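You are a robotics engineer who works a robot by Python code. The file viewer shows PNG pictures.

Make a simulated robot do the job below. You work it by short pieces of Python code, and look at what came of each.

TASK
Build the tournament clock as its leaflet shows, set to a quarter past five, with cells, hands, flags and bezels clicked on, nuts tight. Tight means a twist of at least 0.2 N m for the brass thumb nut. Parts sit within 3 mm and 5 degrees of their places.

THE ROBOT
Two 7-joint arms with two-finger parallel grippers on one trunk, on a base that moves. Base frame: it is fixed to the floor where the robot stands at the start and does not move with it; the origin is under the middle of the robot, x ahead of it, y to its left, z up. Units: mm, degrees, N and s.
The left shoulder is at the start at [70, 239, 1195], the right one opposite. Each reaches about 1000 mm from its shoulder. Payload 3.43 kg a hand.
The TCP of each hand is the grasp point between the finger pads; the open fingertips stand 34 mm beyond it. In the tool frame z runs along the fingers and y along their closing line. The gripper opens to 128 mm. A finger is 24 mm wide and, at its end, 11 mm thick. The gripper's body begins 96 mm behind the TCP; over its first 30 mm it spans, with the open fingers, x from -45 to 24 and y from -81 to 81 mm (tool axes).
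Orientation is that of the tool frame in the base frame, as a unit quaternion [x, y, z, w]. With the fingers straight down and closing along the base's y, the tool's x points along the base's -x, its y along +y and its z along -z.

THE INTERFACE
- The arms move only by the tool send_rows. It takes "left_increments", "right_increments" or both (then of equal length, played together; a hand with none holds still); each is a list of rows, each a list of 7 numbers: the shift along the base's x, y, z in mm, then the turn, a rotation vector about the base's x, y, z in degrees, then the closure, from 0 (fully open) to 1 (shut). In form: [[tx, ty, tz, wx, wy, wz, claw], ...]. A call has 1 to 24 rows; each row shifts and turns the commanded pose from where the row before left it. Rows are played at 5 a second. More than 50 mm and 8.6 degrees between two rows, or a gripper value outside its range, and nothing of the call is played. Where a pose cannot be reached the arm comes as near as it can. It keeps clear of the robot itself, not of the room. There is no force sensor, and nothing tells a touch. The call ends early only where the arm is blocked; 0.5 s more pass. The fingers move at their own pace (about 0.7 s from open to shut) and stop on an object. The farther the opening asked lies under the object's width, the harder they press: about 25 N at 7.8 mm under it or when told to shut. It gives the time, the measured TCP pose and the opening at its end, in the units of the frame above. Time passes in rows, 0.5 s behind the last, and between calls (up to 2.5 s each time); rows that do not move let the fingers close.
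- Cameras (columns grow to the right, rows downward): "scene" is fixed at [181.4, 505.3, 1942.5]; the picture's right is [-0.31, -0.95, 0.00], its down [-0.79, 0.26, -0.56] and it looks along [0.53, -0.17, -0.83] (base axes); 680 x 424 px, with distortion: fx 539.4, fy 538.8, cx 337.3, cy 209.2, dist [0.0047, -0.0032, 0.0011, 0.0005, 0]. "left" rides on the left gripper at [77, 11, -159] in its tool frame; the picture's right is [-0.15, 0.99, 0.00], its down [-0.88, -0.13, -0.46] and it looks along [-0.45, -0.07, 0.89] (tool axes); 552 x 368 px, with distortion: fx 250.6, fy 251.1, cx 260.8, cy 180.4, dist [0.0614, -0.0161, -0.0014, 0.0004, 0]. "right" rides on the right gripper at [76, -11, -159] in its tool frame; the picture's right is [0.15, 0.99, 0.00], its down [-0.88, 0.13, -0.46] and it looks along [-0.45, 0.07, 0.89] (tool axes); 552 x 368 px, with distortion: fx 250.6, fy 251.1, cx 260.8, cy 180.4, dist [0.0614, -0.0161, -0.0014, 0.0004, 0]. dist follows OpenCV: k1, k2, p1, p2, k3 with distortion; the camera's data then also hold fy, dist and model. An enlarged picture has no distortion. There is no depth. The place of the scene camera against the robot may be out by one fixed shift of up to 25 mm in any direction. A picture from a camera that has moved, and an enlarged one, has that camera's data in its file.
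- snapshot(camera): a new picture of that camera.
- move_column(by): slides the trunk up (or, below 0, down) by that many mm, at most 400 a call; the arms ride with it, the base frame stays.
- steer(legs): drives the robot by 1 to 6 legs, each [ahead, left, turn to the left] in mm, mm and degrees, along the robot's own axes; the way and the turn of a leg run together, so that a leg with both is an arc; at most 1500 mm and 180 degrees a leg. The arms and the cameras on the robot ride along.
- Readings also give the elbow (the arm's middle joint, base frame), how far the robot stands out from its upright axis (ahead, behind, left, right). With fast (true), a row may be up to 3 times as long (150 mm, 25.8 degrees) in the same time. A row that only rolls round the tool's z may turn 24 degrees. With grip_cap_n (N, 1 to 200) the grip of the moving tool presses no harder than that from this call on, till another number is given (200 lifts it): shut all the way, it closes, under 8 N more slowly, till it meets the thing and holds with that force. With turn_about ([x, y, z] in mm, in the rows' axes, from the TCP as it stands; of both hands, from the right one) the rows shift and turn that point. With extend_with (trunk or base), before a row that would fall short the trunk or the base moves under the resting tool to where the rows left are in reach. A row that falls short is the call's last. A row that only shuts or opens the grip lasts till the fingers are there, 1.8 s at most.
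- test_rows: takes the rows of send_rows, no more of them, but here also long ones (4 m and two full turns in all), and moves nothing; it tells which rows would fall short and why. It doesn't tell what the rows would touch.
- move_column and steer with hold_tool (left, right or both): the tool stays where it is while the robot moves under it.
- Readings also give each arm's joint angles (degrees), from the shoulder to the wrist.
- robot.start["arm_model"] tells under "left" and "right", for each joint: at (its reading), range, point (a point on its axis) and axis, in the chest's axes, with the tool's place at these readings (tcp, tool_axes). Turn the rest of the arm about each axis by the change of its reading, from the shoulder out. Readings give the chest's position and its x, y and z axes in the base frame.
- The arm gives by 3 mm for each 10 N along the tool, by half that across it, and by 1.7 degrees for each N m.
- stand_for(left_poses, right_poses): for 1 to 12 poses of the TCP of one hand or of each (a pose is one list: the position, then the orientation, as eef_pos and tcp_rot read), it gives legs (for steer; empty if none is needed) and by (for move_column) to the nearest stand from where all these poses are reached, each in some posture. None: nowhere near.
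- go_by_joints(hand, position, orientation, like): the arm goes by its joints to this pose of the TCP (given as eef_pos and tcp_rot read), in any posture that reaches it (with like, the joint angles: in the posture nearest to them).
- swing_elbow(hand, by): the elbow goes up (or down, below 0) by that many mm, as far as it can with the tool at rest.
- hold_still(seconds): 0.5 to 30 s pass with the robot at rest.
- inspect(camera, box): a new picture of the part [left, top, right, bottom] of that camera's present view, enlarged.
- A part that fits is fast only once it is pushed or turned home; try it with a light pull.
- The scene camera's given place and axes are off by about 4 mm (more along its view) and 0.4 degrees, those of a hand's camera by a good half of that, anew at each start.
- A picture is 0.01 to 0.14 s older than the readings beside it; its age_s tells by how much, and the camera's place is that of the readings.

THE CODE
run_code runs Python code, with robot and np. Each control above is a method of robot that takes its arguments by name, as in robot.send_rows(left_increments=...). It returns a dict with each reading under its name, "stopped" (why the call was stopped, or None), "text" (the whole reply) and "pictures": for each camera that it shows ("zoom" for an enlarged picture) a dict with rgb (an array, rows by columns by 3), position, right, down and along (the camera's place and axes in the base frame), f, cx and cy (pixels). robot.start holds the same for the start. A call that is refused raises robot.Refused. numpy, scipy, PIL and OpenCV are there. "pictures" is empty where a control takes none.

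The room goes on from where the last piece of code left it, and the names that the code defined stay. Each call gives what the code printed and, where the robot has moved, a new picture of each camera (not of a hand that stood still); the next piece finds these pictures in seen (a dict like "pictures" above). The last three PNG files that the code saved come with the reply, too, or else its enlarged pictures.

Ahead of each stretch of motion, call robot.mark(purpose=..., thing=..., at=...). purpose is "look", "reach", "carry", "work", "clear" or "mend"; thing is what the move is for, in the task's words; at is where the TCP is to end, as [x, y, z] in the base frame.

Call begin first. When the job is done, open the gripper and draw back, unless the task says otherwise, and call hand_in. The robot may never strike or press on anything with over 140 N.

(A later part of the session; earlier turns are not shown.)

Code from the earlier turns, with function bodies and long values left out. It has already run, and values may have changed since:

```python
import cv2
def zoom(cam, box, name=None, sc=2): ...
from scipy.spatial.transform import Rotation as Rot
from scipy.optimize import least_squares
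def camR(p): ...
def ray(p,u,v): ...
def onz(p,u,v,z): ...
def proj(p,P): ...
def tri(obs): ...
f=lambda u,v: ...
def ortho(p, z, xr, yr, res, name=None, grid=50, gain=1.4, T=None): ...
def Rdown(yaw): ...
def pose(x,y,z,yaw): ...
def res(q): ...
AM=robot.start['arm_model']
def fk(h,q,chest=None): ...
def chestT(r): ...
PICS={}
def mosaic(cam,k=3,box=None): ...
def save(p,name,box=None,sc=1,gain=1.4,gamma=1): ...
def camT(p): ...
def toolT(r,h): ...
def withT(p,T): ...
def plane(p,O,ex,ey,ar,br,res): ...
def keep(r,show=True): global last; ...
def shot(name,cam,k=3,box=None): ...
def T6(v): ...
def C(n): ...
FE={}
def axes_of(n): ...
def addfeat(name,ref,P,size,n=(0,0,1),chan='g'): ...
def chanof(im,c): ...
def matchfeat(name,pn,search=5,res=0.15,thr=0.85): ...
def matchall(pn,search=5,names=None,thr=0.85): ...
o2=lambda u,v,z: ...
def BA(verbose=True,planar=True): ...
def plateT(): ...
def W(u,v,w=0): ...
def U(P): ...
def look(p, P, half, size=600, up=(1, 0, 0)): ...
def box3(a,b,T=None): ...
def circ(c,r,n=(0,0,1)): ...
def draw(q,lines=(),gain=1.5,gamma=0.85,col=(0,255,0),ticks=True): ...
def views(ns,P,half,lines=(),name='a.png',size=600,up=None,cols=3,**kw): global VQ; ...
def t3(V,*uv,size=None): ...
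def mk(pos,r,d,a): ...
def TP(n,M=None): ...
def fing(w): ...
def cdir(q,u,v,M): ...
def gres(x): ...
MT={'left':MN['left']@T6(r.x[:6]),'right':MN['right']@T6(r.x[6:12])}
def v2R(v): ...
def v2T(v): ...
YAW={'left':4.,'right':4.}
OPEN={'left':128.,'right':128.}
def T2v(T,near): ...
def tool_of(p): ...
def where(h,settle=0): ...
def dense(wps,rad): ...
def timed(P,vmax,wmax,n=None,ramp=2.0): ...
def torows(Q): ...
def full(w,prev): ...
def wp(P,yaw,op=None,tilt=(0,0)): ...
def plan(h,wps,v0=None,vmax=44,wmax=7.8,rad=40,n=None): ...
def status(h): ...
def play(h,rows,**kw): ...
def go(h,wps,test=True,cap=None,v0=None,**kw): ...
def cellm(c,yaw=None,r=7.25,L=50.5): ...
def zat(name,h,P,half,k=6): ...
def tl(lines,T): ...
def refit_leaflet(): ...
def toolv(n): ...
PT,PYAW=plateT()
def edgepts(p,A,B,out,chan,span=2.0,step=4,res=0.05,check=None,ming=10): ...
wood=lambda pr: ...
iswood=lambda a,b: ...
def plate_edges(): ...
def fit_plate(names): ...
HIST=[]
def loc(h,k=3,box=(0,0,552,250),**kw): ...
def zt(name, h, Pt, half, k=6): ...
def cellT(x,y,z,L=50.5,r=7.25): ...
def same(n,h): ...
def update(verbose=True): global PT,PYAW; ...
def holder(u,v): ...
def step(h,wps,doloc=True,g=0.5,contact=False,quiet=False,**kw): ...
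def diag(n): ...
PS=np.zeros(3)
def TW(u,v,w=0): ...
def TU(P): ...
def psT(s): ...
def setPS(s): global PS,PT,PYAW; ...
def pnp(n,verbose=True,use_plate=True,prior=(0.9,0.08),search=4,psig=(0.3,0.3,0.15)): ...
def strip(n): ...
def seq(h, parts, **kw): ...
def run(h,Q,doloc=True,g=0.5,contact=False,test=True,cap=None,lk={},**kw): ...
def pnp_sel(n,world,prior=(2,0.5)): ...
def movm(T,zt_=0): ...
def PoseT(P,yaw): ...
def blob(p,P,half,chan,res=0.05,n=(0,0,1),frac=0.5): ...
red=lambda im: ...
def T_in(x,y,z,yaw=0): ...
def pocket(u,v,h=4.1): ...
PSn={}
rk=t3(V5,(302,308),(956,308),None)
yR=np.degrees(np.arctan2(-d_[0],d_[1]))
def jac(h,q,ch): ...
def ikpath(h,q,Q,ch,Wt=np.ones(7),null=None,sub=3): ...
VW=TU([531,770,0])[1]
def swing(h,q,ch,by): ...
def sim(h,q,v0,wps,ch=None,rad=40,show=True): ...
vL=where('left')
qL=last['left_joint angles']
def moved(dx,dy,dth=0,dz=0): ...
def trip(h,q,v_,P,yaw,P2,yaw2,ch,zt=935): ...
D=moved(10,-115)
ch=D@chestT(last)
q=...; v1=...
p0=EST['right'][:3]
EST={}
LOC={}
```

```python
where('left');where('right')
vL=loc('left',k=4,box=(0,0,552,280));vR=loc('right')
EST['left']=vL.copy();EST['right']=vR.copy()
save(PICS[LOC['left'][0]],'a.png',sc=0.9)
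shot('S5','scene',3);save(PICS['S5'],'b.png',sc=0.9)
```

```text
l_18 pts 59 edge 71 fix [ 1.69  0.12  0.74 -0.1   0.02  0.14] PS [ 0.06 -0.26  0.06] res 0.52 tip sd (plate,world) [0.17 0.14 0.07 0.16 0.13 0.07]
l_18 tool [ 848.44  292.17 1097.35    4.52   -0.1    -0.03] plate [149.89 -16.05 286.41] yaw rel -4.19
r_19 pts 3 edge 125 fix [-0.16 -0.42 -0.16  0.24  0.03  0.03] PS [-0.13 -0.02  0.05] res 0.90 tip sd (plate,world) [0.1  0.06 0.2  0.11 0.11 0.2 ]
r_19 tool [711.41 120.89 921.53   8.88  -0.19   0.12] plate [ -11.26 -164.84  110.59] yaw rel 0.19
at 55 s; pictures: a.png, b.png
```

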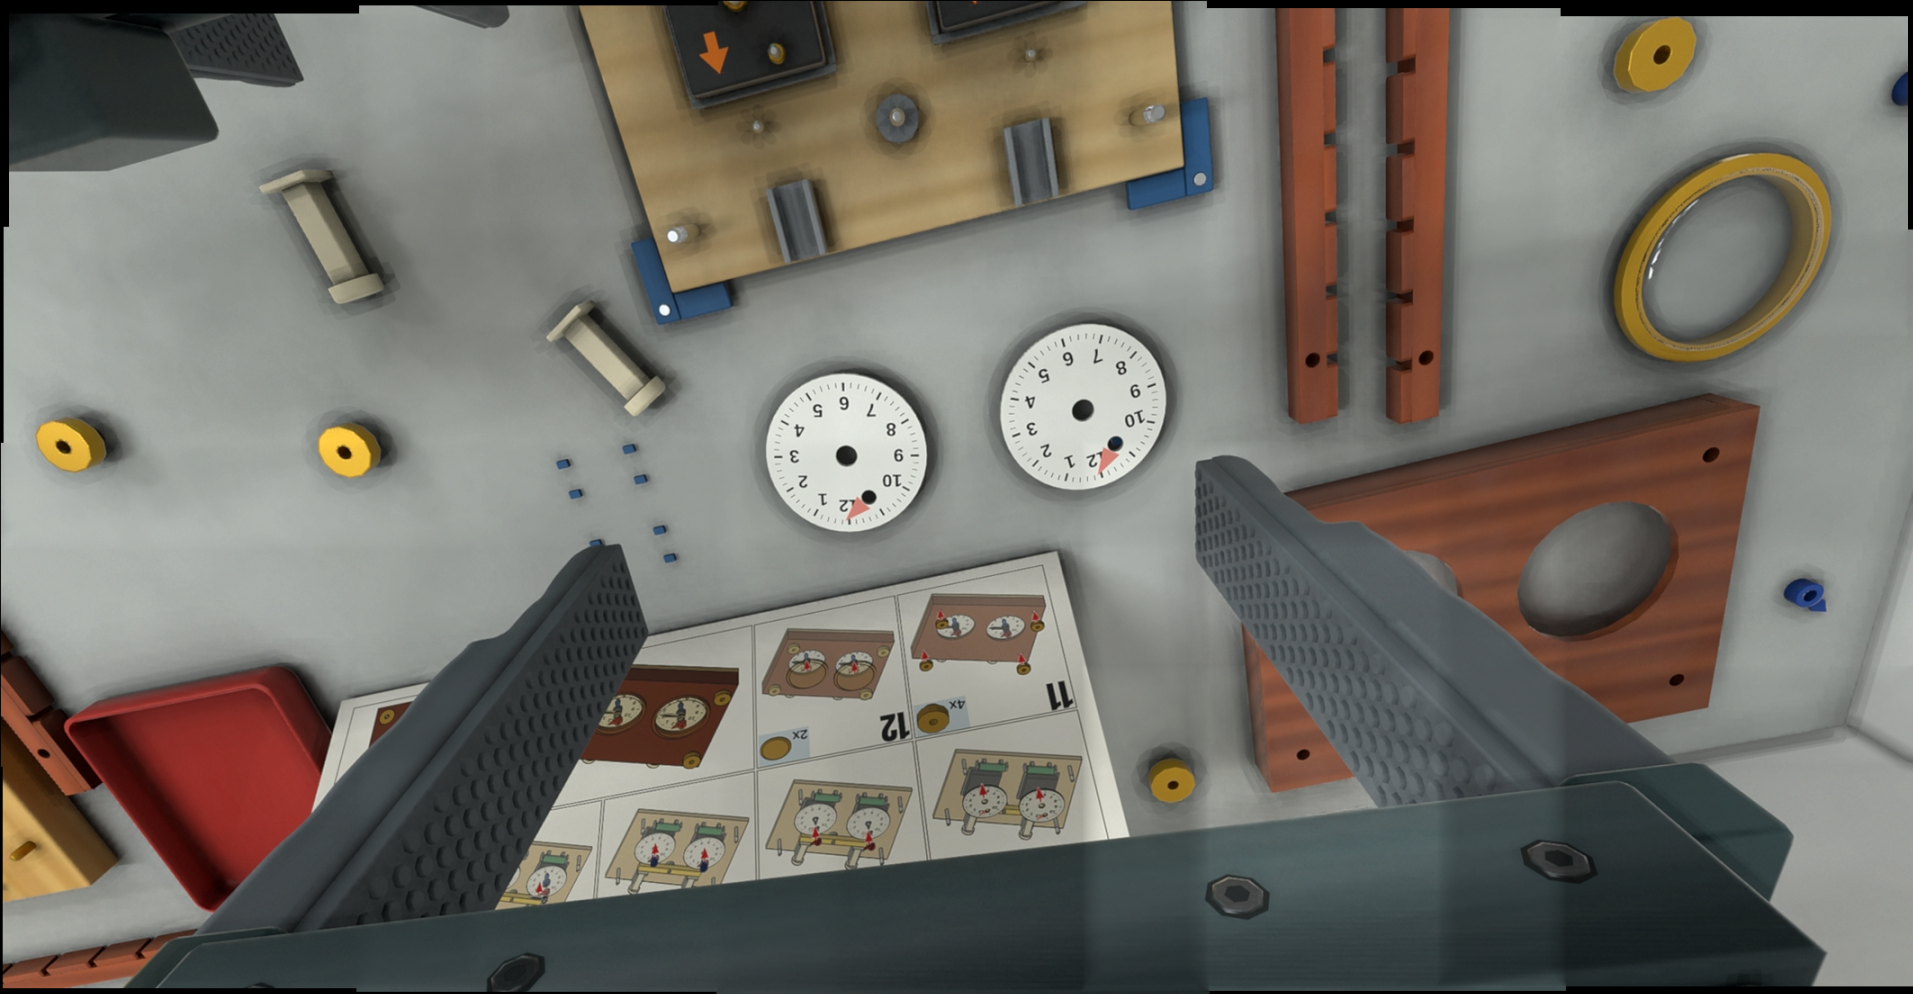

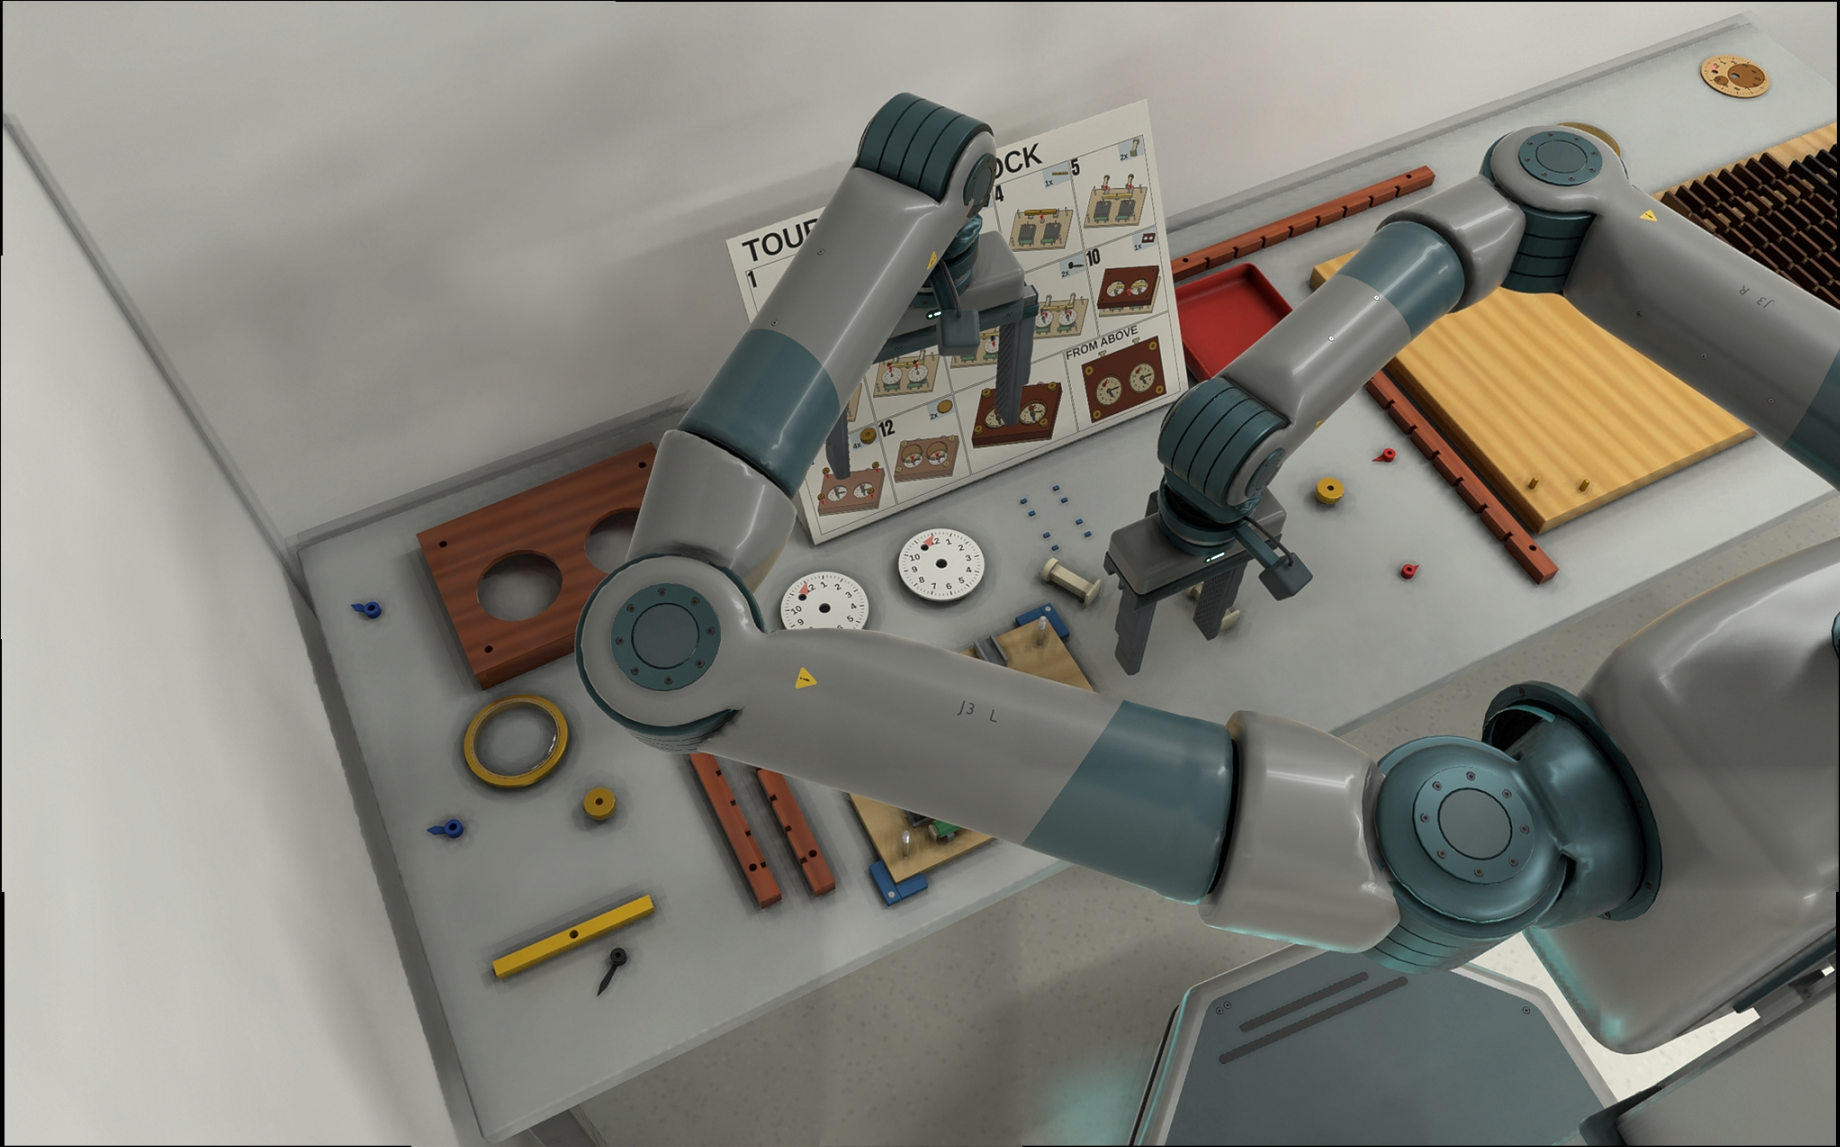

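```python
def holefit(p,P,r,search=2.0,res=0.06,minc=0.12):
    half=r+search+1.0;P=np.array(P,float);H,W_=p['rgb'].shape[:2]
    if (P-p['position'])@p['along']<30: return None
    cs=proj(p,[P+[a*half,b*half,0] for a in(-1,1) for b in(-1,1)])
    if cs.min()<2 or cs[:,0].max()>W_-3 or cs[:,1].max()>H-3: return None
    im=plane(p,P,[1,0,0],[0,1,0],(-half,half+res/2),(-half,half+res/2),res).astype(np.float32).max(2);im=cv2.GaussianBlur(im,(0,0),0.1/res)
    th=np.linspace(0,2*np.pi,48,endpoint=False);cs_,sn=np.cos(th),np.sin(th);samp=lambda x,y:cv2.remap(im,((x+half)/res).astype(np.float32),((y+half)/res).astype(np.float32),cv2.INTER_LINEAR)
    g=np.arange(-search,search+.01,0.2);X,Y=[a.ravel()[:,None] for a in np.meshgrid(g,g)]
    o=samp(X+(r+.5)*cs_,Y+(r+.5)*sn);i_=samp(X+(r-.5)*cs_,Y+(r-.5)*sn);sc_=np.clip((o-i_)/(o+5),-.3,.3).mean(1);k=sc_.argmax()
    if sc_[k]<minc: return None
    c=np.array([X[k,0],Y[k,0]]);rr=np.arange(r-.8,r+.8,0.03)
    for it in range(2):
        pr=samp(c[0]+cs_[:,None]*rr,c[1]+sn[:,None]*rr);gd=np.gradient(pr,axis=1);w=np.clip(gd-0.5*gd.max(1,keepdims=True),0,None);re=(w*rr).sum(1)/(w.sum(1)+1e-9)
        A=np.stack([cs_,sn,np.ones(48)],1);f=least_squares(lambda x:(A@x-re)/0.08,[0,0,r],loss='cauchy');c=c+f.x[:2]
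    sp=np.median(np.abs(A@f.x-re))
    if abs(f.x[2]-r)>0.15*r+0.1 or sp>0.15: return None
    return P+[c[0],c[1],0],f.x[2],sp
_mf=matchfeat
def matchfeat(name,pn,search=5,res=0.15,thr=0.85):
    F=FE[name]
    if 'r' not in F: return _mf(name,pn,search,res,thr)
    p=C(pn);m=holefit(p,F['P'],F['r'],min(search,3))
    return None if m is None else (proj(p,m[0]),1)
def addhole(name,P,r,pics,search=3):
    P=np.array(P,float)
    for it in range(3):
        obs={};rs=[]
        for n in pics:
            m=holefit(C(n),P,r,search if it==0 else 1.5)
            if m is not None: obs[n]=proj(C(n),m[0]);rs.append(m[1])
        if len(obs)<2: print(name,'too few',list(obs));return
        P,e_=tri([(C(n),*obs[n]) for n in obs])
    print(name,P,'r %.2f'%np.mean(rs),dict(zip(obs,np.round(e_,2))))
    FE[name]=dict(P=P,n=np.array([0,0,1.]),size=r,ref=None,obs=obs,r=float(np.mean(rs)),fixed=True)
pl=['L0f','L1','l_18','S1','S5','R1','R0f','r_12','r_13','r_15','r_19','r_14','S3']
cl=C('l_18');c1_=C('L1');s5=C('S5');f9=lambda u,v:(u/.9,v/.9)
for name,a,b,r in[('nL1',(cl,1662,55),(s5,599,802),3.4),('nR2',(cl,344,452),(C('S1'),1194,513),3.4),('nR1',(cl,63,446),(s5,1330,488),3.4),('nL2',(cl,1173,785),(C('S1'),707,437),3.4),
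    ('rA1',(cl,1312,360),(C('S1'),714,652),3.2),('rB1',(cl,1426,358),(C('S1'),656,665),3.2),('cs1',(cl,1711,454),(s5,488,649),3.6),('cs2',(cl,1676,680),(s5,443,544),3.6),('cs3',(cl,1303,754),(s5,642,465),3.6),('cs4',(c1_,1066,579),(C('S1'),695,562),3.6)]:
    X,e_=tri([(a[0],*f9(*a[1:])),(b[0],*f9(*b[1:]))]);addhole(name,X,r,pl)
for name,a,b,r in[('rA0',(C('L0'),943,445),(s5,812/.9,853/.9),3.2),('rB0',(C('R0'),1540,612),(s5,753/.9,867/.9),3.2)]:
    X,e_=tri([a,b]);addhole(name,X,r,pl)
addhole('rk',rk,3.5,pl)
```

```text
nL1 [750.51 606.77 817.71] r 3.24 {'L1': np.float64(0.09), 'l_18': np.float64(0.12), 'S5': np.float64(0.17)}
nR2 [874.58   9.13 817.95] r 3.28 {'L1': np.float64(0.13), 'l_18': np.float64(0.04), 'S1': np.float64(0.14), 'R1': np.float64(0.08), 'r_14': np.float64(0.12)}
nR1 [ 862.24 -128.59  817.75] r 3.26 {'l_18': np.float64(0.18), 'S1': np.float64(0.15), 'S5': np.float64(0.16), 'R1': np.float64(0.15), 'r_19': np.float64(0.4), 'r_14': np.float64(0.16)}
nL2 [1106.78  430.66  817.43] r 3.16 {'L1': np.float64(0.22), 'l_18': np.float64(0.07), 'S1': np.float64(0.25)}
rA1 [863.4  481.04 816.89] r 3.32 {'L1': np.float64(0.07), 'l_18': np.float64(0.04), 'S1': np.float64(0.02), 'R1': np.float64(0.06)}
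rB1 [866.06 534.23 816.91] r 3.31 {'L1': np.float64(0.12), 'l_18': np.float64(0.06), 'S1': np.float64(0.1), 'R0f': np.float64(0.09)}
cs1 [918.51 671.09 830.74] r 3.63 {'L1': np.float64(0.14), 'l_18': np.float64(0.1), 'S5': np.float64(0.04)}
cs2 [1044.75  694.27  830.83] r 3.62 {'l_18': np.float64(0.1), 'S1': np.float64(0.05), 'S5': np.float64(0.05)}
cs3 [1080.05  498.93  831.02] r 3.60 {'L1': np.float64(0.19), 'l_18': np.float64(0.1), 'S5': np.float64(0.26), 'R1': np.float64(0.08)}
cs4 [953.93 475.9  831.01] r 3.62 {'L1': np.float64(0.08), 'S1': np.float64(0.08), 'R1': np.float64(0.03)}
rA0 [651.8  448.72 817.12] r 3.35 {'L0f': np.float64(0.18), 'S5': np.float64(0.36), 'R0f': np.float64(0.05), 'r_12': np.float64(0.15), 'r_13': np.float64(0.11), 'r_15': np.float64(0.06)}
rB0 [654.96 498.43 817.04] r 3.33 {'S5': np.float64(0.23), 'r_12': np.float64(0.13), 'r_13': np.float64(0.17)}
rk [645.26 648.21 812.66] r 3.45 {'L0f': np.float64(0.55), 'S1': np.float64(0.13), 'S5': np.float64(0.14), 'S3': np.float64(0.27)}
at 55 s; pictures: none, as the robot has not moved
```

```python
def build(h,parts):
    v0=EST[h] if EST.get(h) is not None else where(h);Q=[np.r_[v0[:6],OPEN[h]]]
    for wps,o in parts:
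        if wps=='grip': q=Q[-1].copy();q[6]=o;Q.append(q);continue
        L=[Q[-1]]
        for w in wps: L.append(full(w,L[-1]))
        Q+=list(timed(dense(L,o.get('rad',40)),o.get('vmax',44),o.get('wmax',7.8),o.get('n'))[1:])
    return np.array(Q)
def check(h,Q):
    o=ikpath(h,last[h+'_joint angles'],Q,chestT(last),sub=2);cl=[VW-TU(p[3])[1]-81 for _,p in o];rg=np.array(AM[h]['range'])
    mg=np.min([np.minimum(qq-rg[:,0],rg[:,1]-qq) for qq,_ in o],0)
    if h=='left' or mg.min()<3: print(h,'predicted q',o[-1][0].round(0),'elbow',o[-1][1][3].round(0),'wall min %.0f'%min(cl),'tightest j%d %.0f'%(mg.argmin()+1,mg.min()))
    return min(cl)
def seq(h,parts,**kw):
    Q=build(h,parts)
    if len(Q)>6 and check(h,Q)<25: print('NOT MOVED: wall');return None
    return run(h,Q,**kw)
def both(pl,pr,doloc=('left','right'),g=0.6,cap=None):
    Q={'left':build('left',pl),'right':build('right',pr)};n=max(len(q) for q in Q.values())
    for h in Q:
        if check(h,Q[h])<25: print('NOT MOVED: wall');return
        Q[h]=np.vstack([Q[h]]+[Q[h][-1:]]*(n-len(Q[h])))
    ii=np.unique(np.linspace(0,n-1,min(n,25)).round().astype(int))
    t=robot.test_rows(**{h+'_increments':torows(Q[h][ii]) for h in Q})['text']
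    if 'every row is in reach' not in t: print('NOT MOVED:',t);return
    R={h:torows(Q[h]) for h in Q}
    for i in range(0,n-1,24):
        r=keep(robot.send_rows(**{h+'_increments':R[h][i:i+24] for h in Q},**({} if cap is None else {'grip_cap_n':cap})),False)
        if r['stopped']: print(r['text']);break
    for h in Q:
        OPEN[h]=Q[h][-1,6];YAW[h]=Q[h][-1,3];LOC[h]=None;v=status(h);gg=0.25
        if h in doloc: v=loc(h);gg=g
        miss=v-Q[h][-1,:6];EST[h]=None if r['stopped'] else Q[h][-1,:6]+gg*miss;HIST.append((h,Q[h][0],Q[h][-1],v,last));print(h,n-1,'rows; miss',np.r_[miss[:3]@PT[:3,:3],miss[3:]])
rkP=FE['rk']['P'];yP1=12.7
robot.mark(purpose="reach",thing="rocker",at=[645.3,648.2,838.5])
both([([wp([645.3,648.2,935],yR+90,26),wp([645.3,648.2,856],yR+90,26)],dict(rad=45))],
     [([wp([777.3,33,905],yP1,28),wp([777.3,33,849],yP1,28)],dict(rad=30,vmax=25))])
```

```text
left predicted q [ 79.  98. -97.  95. -90.  73. -89.] elbow [ 325.  576. 1195.] wall min 80 tightest j6 8
left at [642.41 646.24 856.45  97.5   -0.05   0.01] plate [ -0.04 364.9   45.51] open 25.9 elbow [323.3, 574.6, 1193.3] q [78.4, 97.9, -95.7, 95.8, -90.2, 72.6, -89.1]
l_20 pts 2 edge 0 fix [-0.57 -1.17 -0.23  0.03 -0.01 -0.05] PS [-0.13 -0.02  0.05] res 0.48 tip sd (plate,world) [1.   0.32 0.22 0.08 0.1  0.22]
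l_20 tool [642.99 645.   856.08  97.55  -0.08  -0.02] plate [  0.34 363.58  45.14] yaw rel 88.85
left 16 rows; miss [-2.77 -2.82  0.08 -0.05 -0.08 -0.02]
right at [779.57  31.25 849.52  12.54   0.15  -0.19] plate [  42.57 -263.76   38.58] open 28.7 elbow [844.7, -297.4, 1134.9] q [83.1, 4.4, -99.3, 106.4, -99.6, 82.4, -85.0]
r_21 pts 3 edge 40 fix [ 1.48  0.31 -0.41  0.25  0.05 -0.  ] PS [-0.06 -0.09  0.06] res 0.55 tip sd (plate,world) [0.21 0.1  0.06 0.08 0.09 0.06]
r_21 tool [778.43  32.54 849.69  12.56   0.1    0.06] plate [  41.48 -262.25   38.75] yaw rel 3.85
right 16 rows; miss [ 1.04 -0.62  0.69 -0.14  0.1   0.06]
at 59 s; pictures: scene, right, left, 695_zoom.png, 696_zoom.png, 697_zoom.png
```

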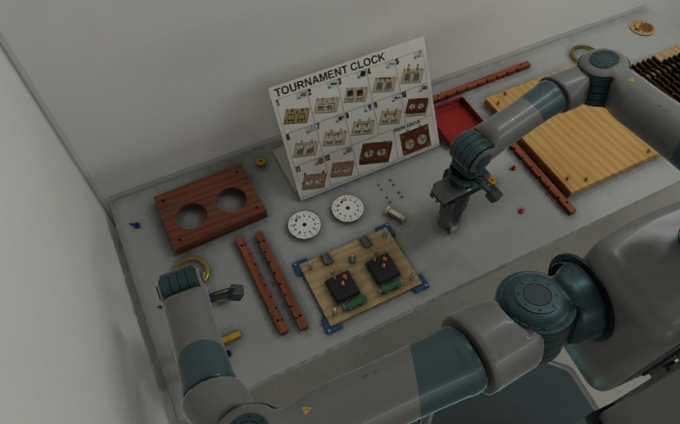

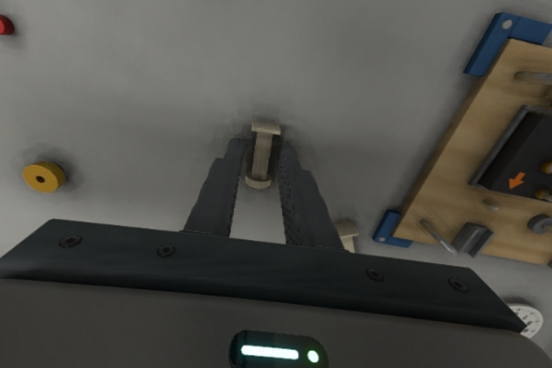

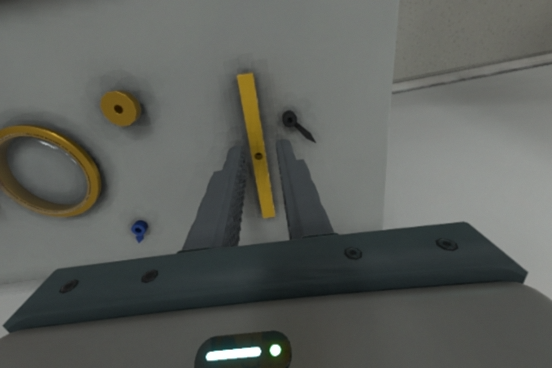

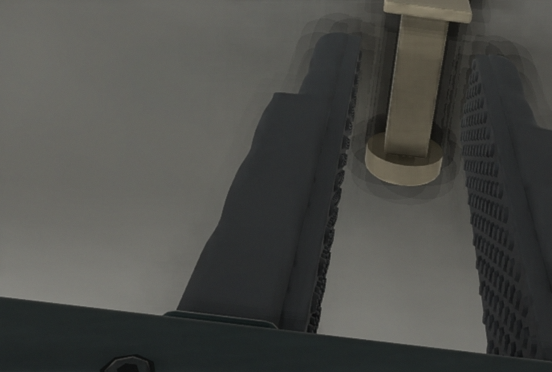

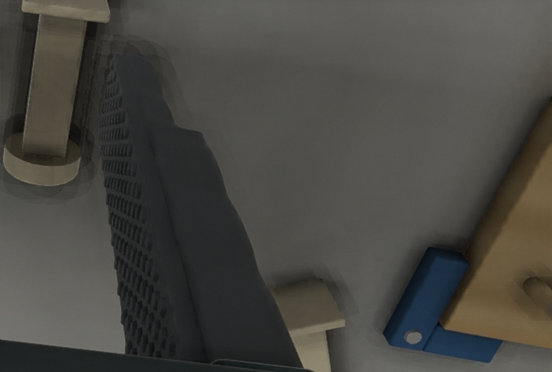

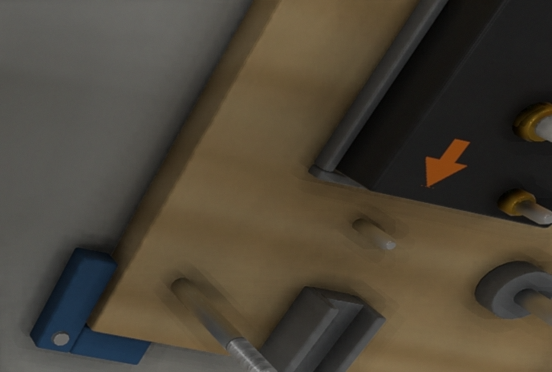

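```python
shot('S6','scene',6,[285,220,440,340])
for nm,P,hf in(('M1a',[610,625,805],25),('H1a',[762,733,805],20),('N3a',FE['nL1']['P'],22),('B1a',[835,668,810],50),('t',rkP,70)):
    zat(nm,'left',P,hf);same(nm,'left')
def rockm(T): return box3([-6,-65,-12],[6,65,0],T)+tl(circ((0,0,0),3.45),T)
views(['t'],rkP,70,rockm(PoseT(rkP,yR)),size=900)
VM=views(['M1a','S3','L0'],[610,625,805],24,size=620,name='b.png',gain=2.2)
VH=views(['H1a','L1','L0f'],[762,733,805],20,size=620,name='c.png',gain=2)
```

```text
at 59 s; pictures: a.png, b.png, c.png
```

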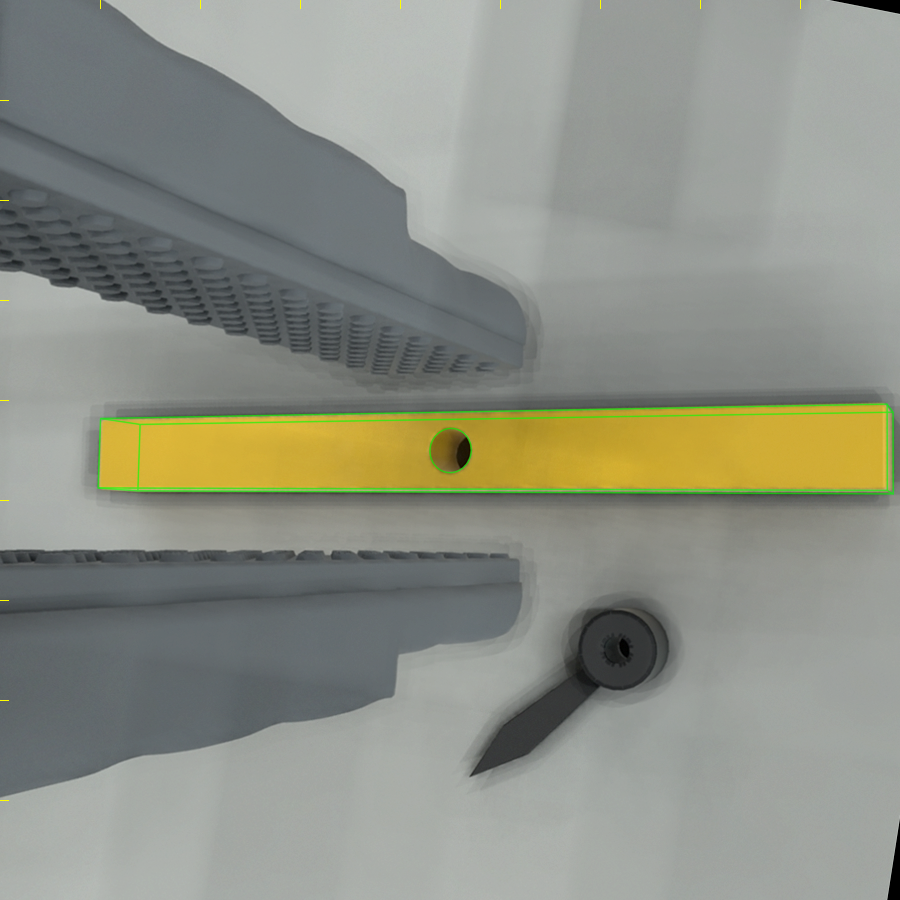

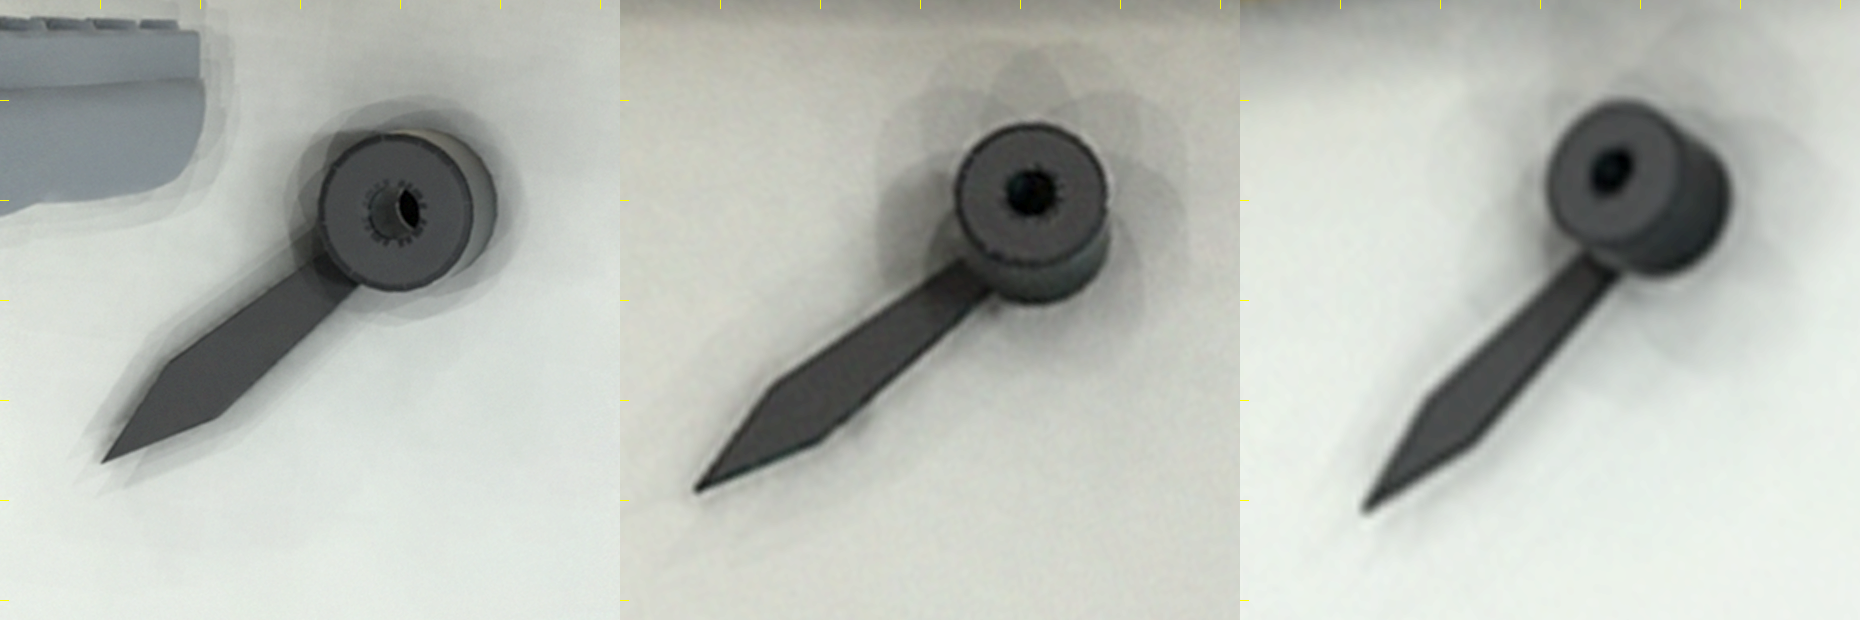

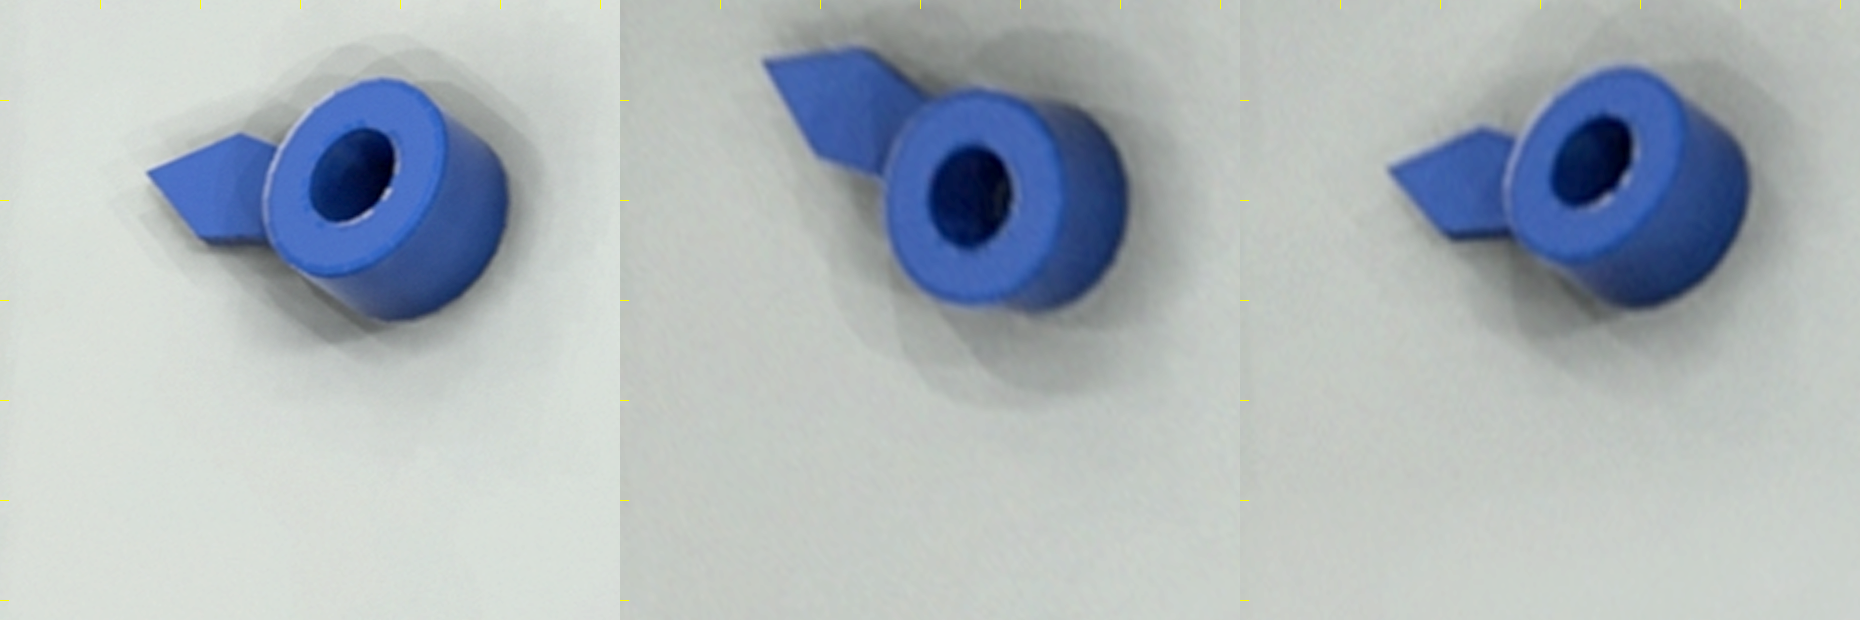

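```python
m1=t3(VM,(396,211),(1031,192),(1611,171));m1t=t3(VM,(102,463),(695,491),(1362,513));print('minute dir',np.degrees(np.arctan2(*(m1t-m1)[1::-1])),np.linalg.norm((m1t-m1)[:2]))
h1_=t3(VH,(354,177),(972,197),(1595,163));h1t=t3(VH,(146,174),(762,61),(1387,168));print('hour dir',np.degrees(np.arctan2(*(h1t-h1_)[1::-1])),np.linalg.norm((h1t-h1_)[:2]))
addhole('h1',h1_,3.4,['H1a','L1','L0f','S5','S1']);addfeat('m1','M1a',m1,4.5);FE['m1']['fixed']=True
EST['left']=HIST[-2][2][:6]+0.85*(HIST[-2][3]-HIST[-2][2][:6])
v=seq('left',[([wp([*rkP[:2],838.8],yR+90,22)],dict(vmax=8))])
```

```text
plate [-27.12 340.86  -1.07] world [619.25 618.3  809.87] err [0.08 0.33 0.33]
plate [-48.48 367.2   -8.99] world [594.15 641.1  801.95] err [0.06 0.33 0.34]
minute dir 137.7546687991757 33.910837140419204
plate [138.03 426.64  -2.34] world [769.5  728.11 808.6 ] err [0.42 0.11 0.43]
plate [148.73 447.91  -8.47] world [776.86 750.75 802.47] err [0.52 0.06 0.5 ]
hour dir 71.99529750718786 23.807474849234893
h1 [769.52 728.28 808.67] r 3.27 {'H1a': np.float64(0.28), 'L1': np.float64(0.08), 'L0f': np.float64(0.53), 'S5': np.float64(0.13), 'S1': np.float64(0.14)}
left at [644.66 650.35 841.35  97.53   0.03   0.2 ] plate [  2.85 368.69  30.41] open 22.2 elbow [329.6, 574.8, 1192.2] q [77.1, 96.7, -96.9, 94.2, -90.1, 70.1, -89.5]
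l_22 pts 4 edge 0 fix [-0.83 -2.16  0.19 -0.03 -0.09 -0.06] PS [-0.06 -0.09  0.06] res 0.86 tip sd (plate,world) [1.01 0.31 0.22 0.05 0.08 0.22]
l_22 tool [645.76 648.58 840.23  97.54   0.06   0.08] plate [  3.66 366.78  29.29] yaw rel 88.82
5 rows; miss(plate axes) [ 0.54  0.3   1.43 -0.05  0.06  0.08]
at 61 s; pictures: scene, left, 739_zoom.png, 740_zoom.png, 741_zoom.png
```

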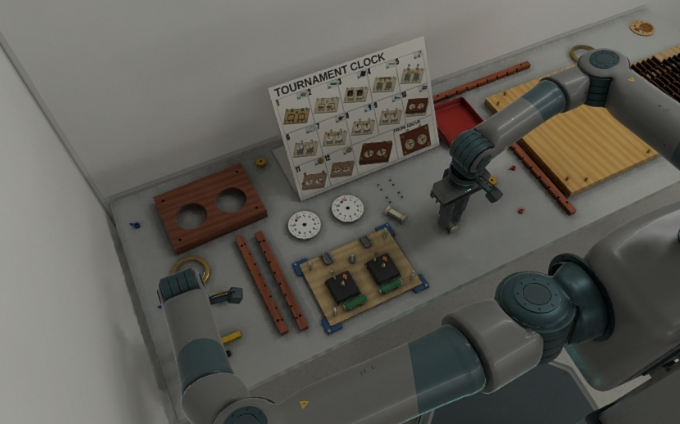

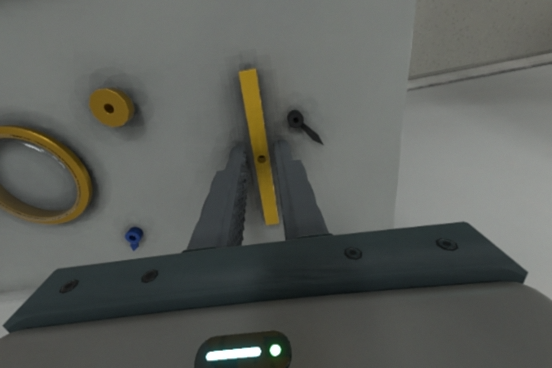

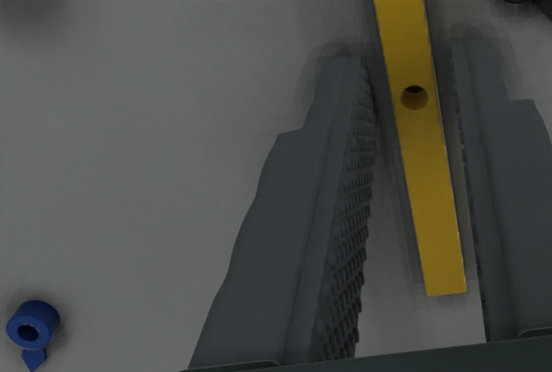

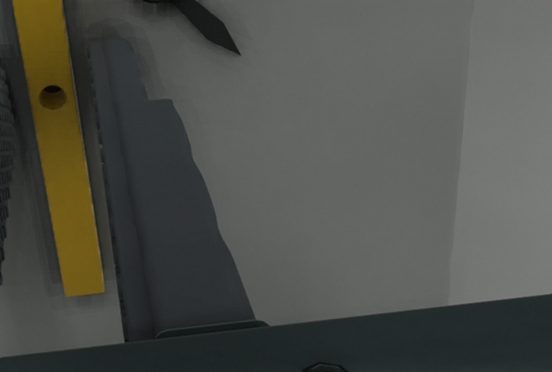

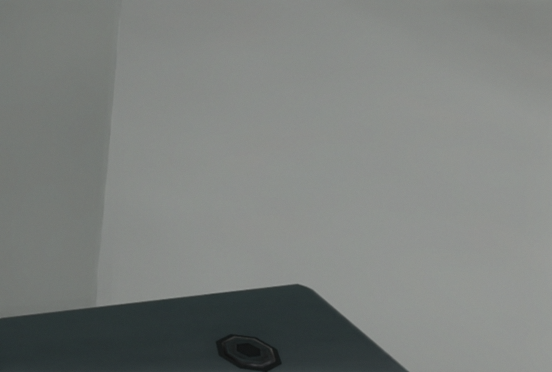

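```python
FE['rk']['gone']=True
v=seq('left',[('grip',0)],doloc=False,contact=True,cap=25)
robot.mark(purpose="carry",thing="rocker",at=list(W(53.8,-0.1,45)))
p0=EST['left'][:3];LY=PYAW+90
v=seq('left',[([wp([p0[0],p0[1],TW(0,0,122)[2]],yR+90),wp(W(53.8,-0.1,122),LY),wp(W(53.8,-0.1,69),LY)],dict(rad=40))],g=0.8)
q=zt('t2','left',[0,0,27.6],70,4)
m=holefit(withT(PICS['t2'],np.linalg.inv(T_in(0,0,27.6))@MT['left']),[0,0,0],3.45);print(m)
V=views([q],[0,0,27.6],70,rockm(T_in(0,0,27.6,-90)),size=900,up=(0,1,0))
```

```text
left at [642.79 649.26 840.11  97.53  -0.07   0.22] plate [  0.83 367.9   29.17] open 11.5 elbow [329.6, 574.8, 1192.2] q [77.1, 96.7, -96.9, 94.0, -89.9, 70.1, -89.7]
1 rows; miss(plate axes) [-2.56  1.27  0.59 -0.03 -0.1   0.18]
left predicted q [  78.   69.  -89.  128. -100.   85.  -26.] elbow [ 531.  550. 1155.] wall min 81 tightest j4 15
left at [749.89 294.57 879.61  98.73   0.29   0.17] plate [52.96  1.07 68.67] open 11.5 elbow [532.1, 550.3, 1161.5] q [79.4, 69.1, -91.8, 128.6, -100.5, 83.5, -25.5]
l_23 pts 23 edge 81 fix [-0.99 -0.62 -0.87 -0.01 -0.05 -0.01] PS [-0.18 -0.36  0.11] res 0.28 tip sd (plate,world) [0.05 0.14 0.06 0.06 0.07 0.06]
l_23 tool [751.03 293.65 880.11  98.72   0.3    0.12] plate [54.08  0.22 69.17] yaw rel 89.96
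14 rows; miss(plate axes) [0.16 0.09 0.17 0.   0.3  0.12]
(array([-0.29,  0.38,  0.  ]), np.float64(3.450476054564833), np.float64(0.14578369764641352))
at 65 s; pictures: scene, left, a.png
```

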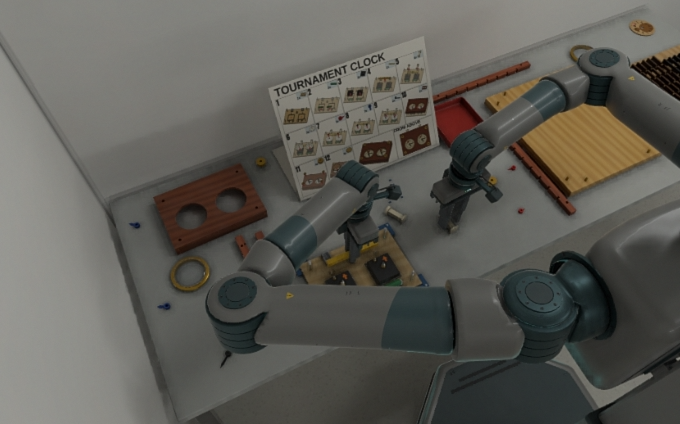

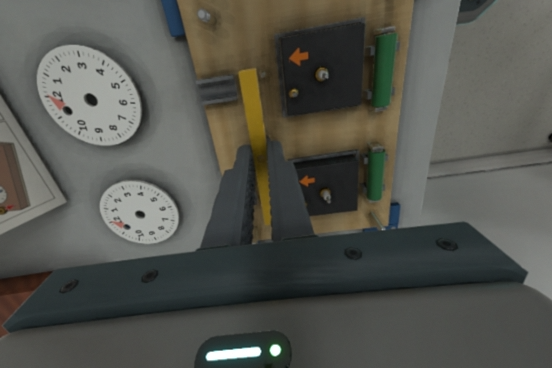

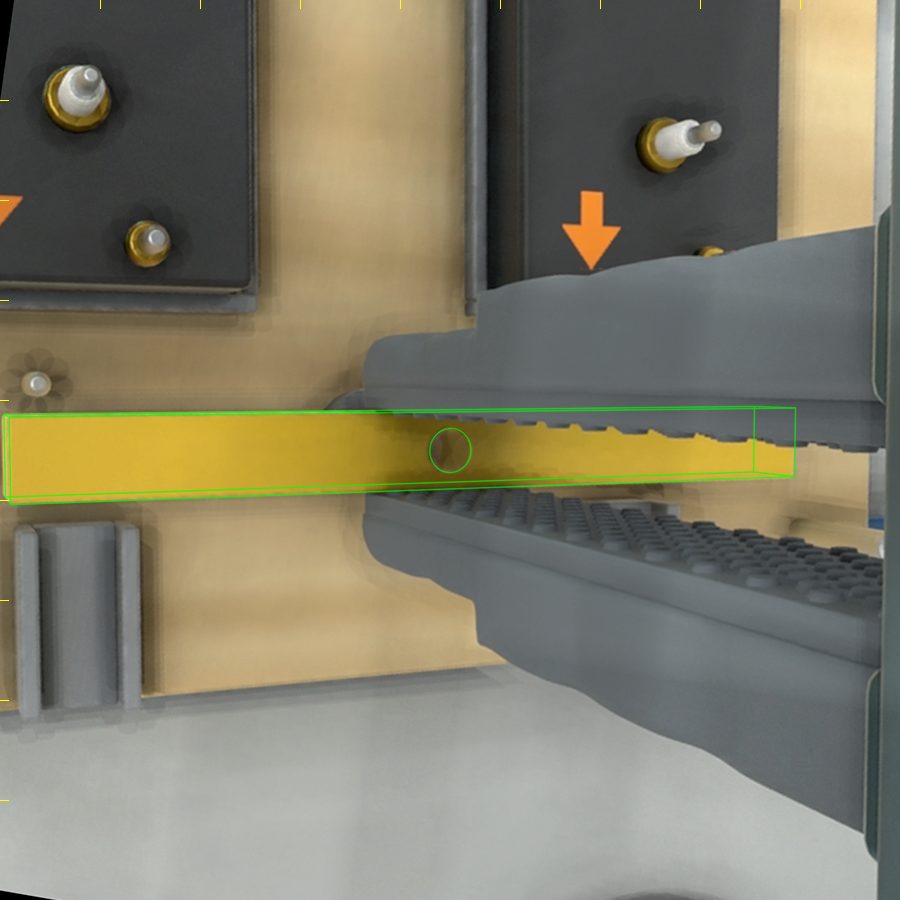

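```python
zat('mvR_a','left',W(10,-48,25),30);same('mvR_a','left');zat('mvL_a','left',W(10,54,25),30);same('mvL_a','left');PSn['mvR_a']=PSn['mvL_a']=PS.copy()
LY=PYAW+90
v=seq('left',[([wp(W(53.8,0.1,44.3),LY)],dict(vmax=6))],contact=True)
q=zt('t2','left',[0,0,27.6],40,5)
V=views([q],[0,0,27.6],40,rockm(T_in(0,0,27.6,-90)),size=700,up=(0,1,0),gain=2)
```

```text
left predicted q [  77.   69.  -93.  128. -103.   81.  -26.] elbow [ 534.  548. 1154.] wall min 138 tightest j4 16
left at [748.8  293.18 856.07  98.68  -0.11  -0.25] plate [51.8   0.09 45.13] open 11.5 elbow [533.4, 548.2, 1152.9] q [76.6, 68.9, -92.7, 128.0, -103.6, 80.8, -25.5]
l_24 pts 19 edge 61 fix [-1.19 -0.1  -0.02 -0.11 -0.04 -0.04] PS [-0.19 -0.36  0.08] res 0.27 tip sd (plate,world) [0.05 0.32 0.05 0.06 0.07 0.05]
l_24 tool [750.11 293.38 856.2   98.7   -0.    -0.3 ] plate [53.13  0.12 45.25] yaw rel 89.97
7 rows; miss(plate axes) [-0.68 -0.    0.95 -0.06 -0.   -0.3 ]
at 67 s; pictures: scene, left, a.png
```

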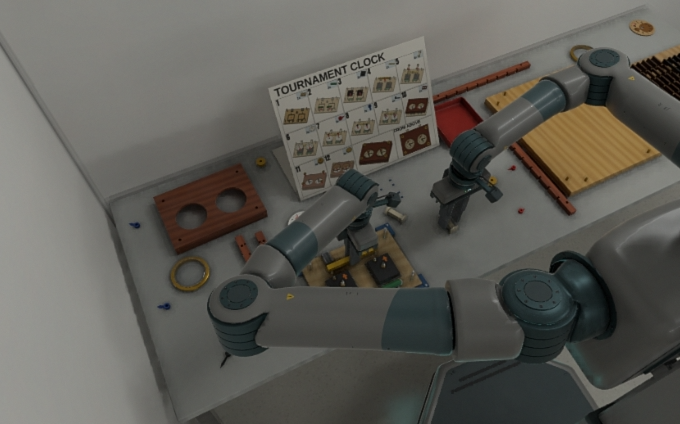

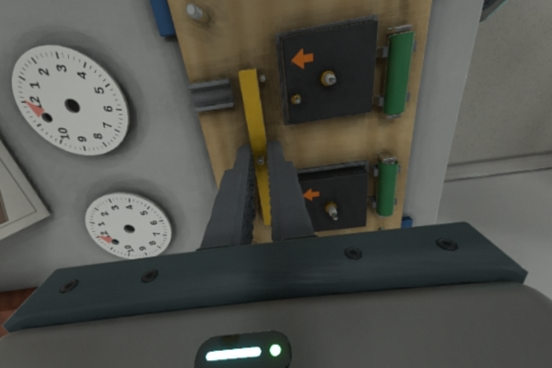

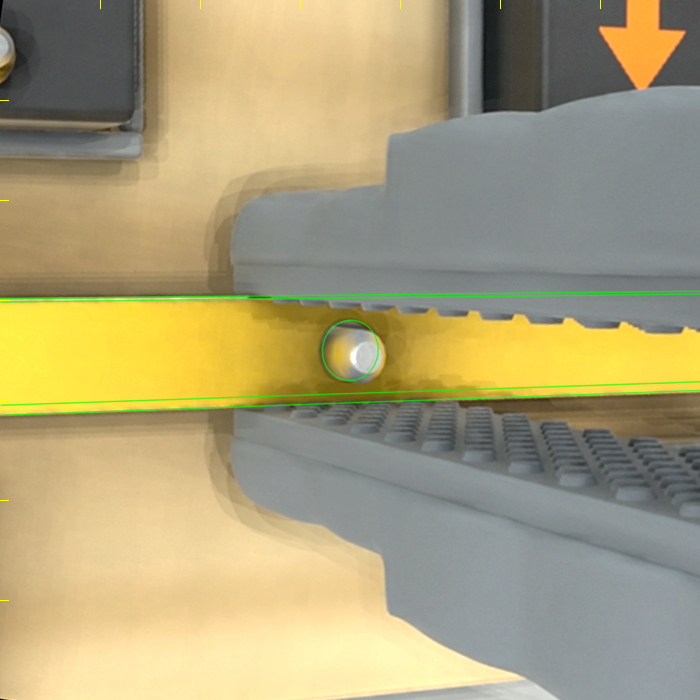

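```python
zat('mvR_b','left',W(10,-48,25),30);same('mvR_b','left');zat('mvL_b','left',W(10,54,25),30);same('mvL_b','left');PSn['mvR_b']=PSn['mvL_b']=PS.copy()
def plum(T): return box3([-20.25,-6,-12],[20.25,6,0],T)+box3([-23.25,-11,-17],[-20.25,11,5],T)+tl(circ((20.25,0,-6),11,(1,0,0))+circ((27.25,0,-6),11,(1,0,0)),T)
ps=PS.copy();where('right');vR=loc('right');setPS(ps)
P1=np.array([777.3,33.0,817.7])
zat('t','right',P1,36);same('t','right')
views(['t','R1'],P1,36,plum(PoseT(P1,yP1)),size=800)
P2=np.array([839.7,147.0,817.6]);yP2=35.2
views(['R3','l_18','r_7'],P2,36,plum(PoseT(P2,yP2)),size=640,name='b.png')
```

```text
r_25 pts 3 edge 41 fix [ 1.37  0.37 -0.36  0.27  0.05  0.  ] PS [-0.06 -0.1   0.06] res 0.59 tip sd (plate,world) [0.22 0.1  0.06 0.08 0.09 0.06]
r_25 tool [778.57  32.44 849.65  12.55   0.1    0.08] plate [  41.62 -262.36   38.7 ] yaw rel 3.84
at 67 s; pictures: a.png, b.png
```

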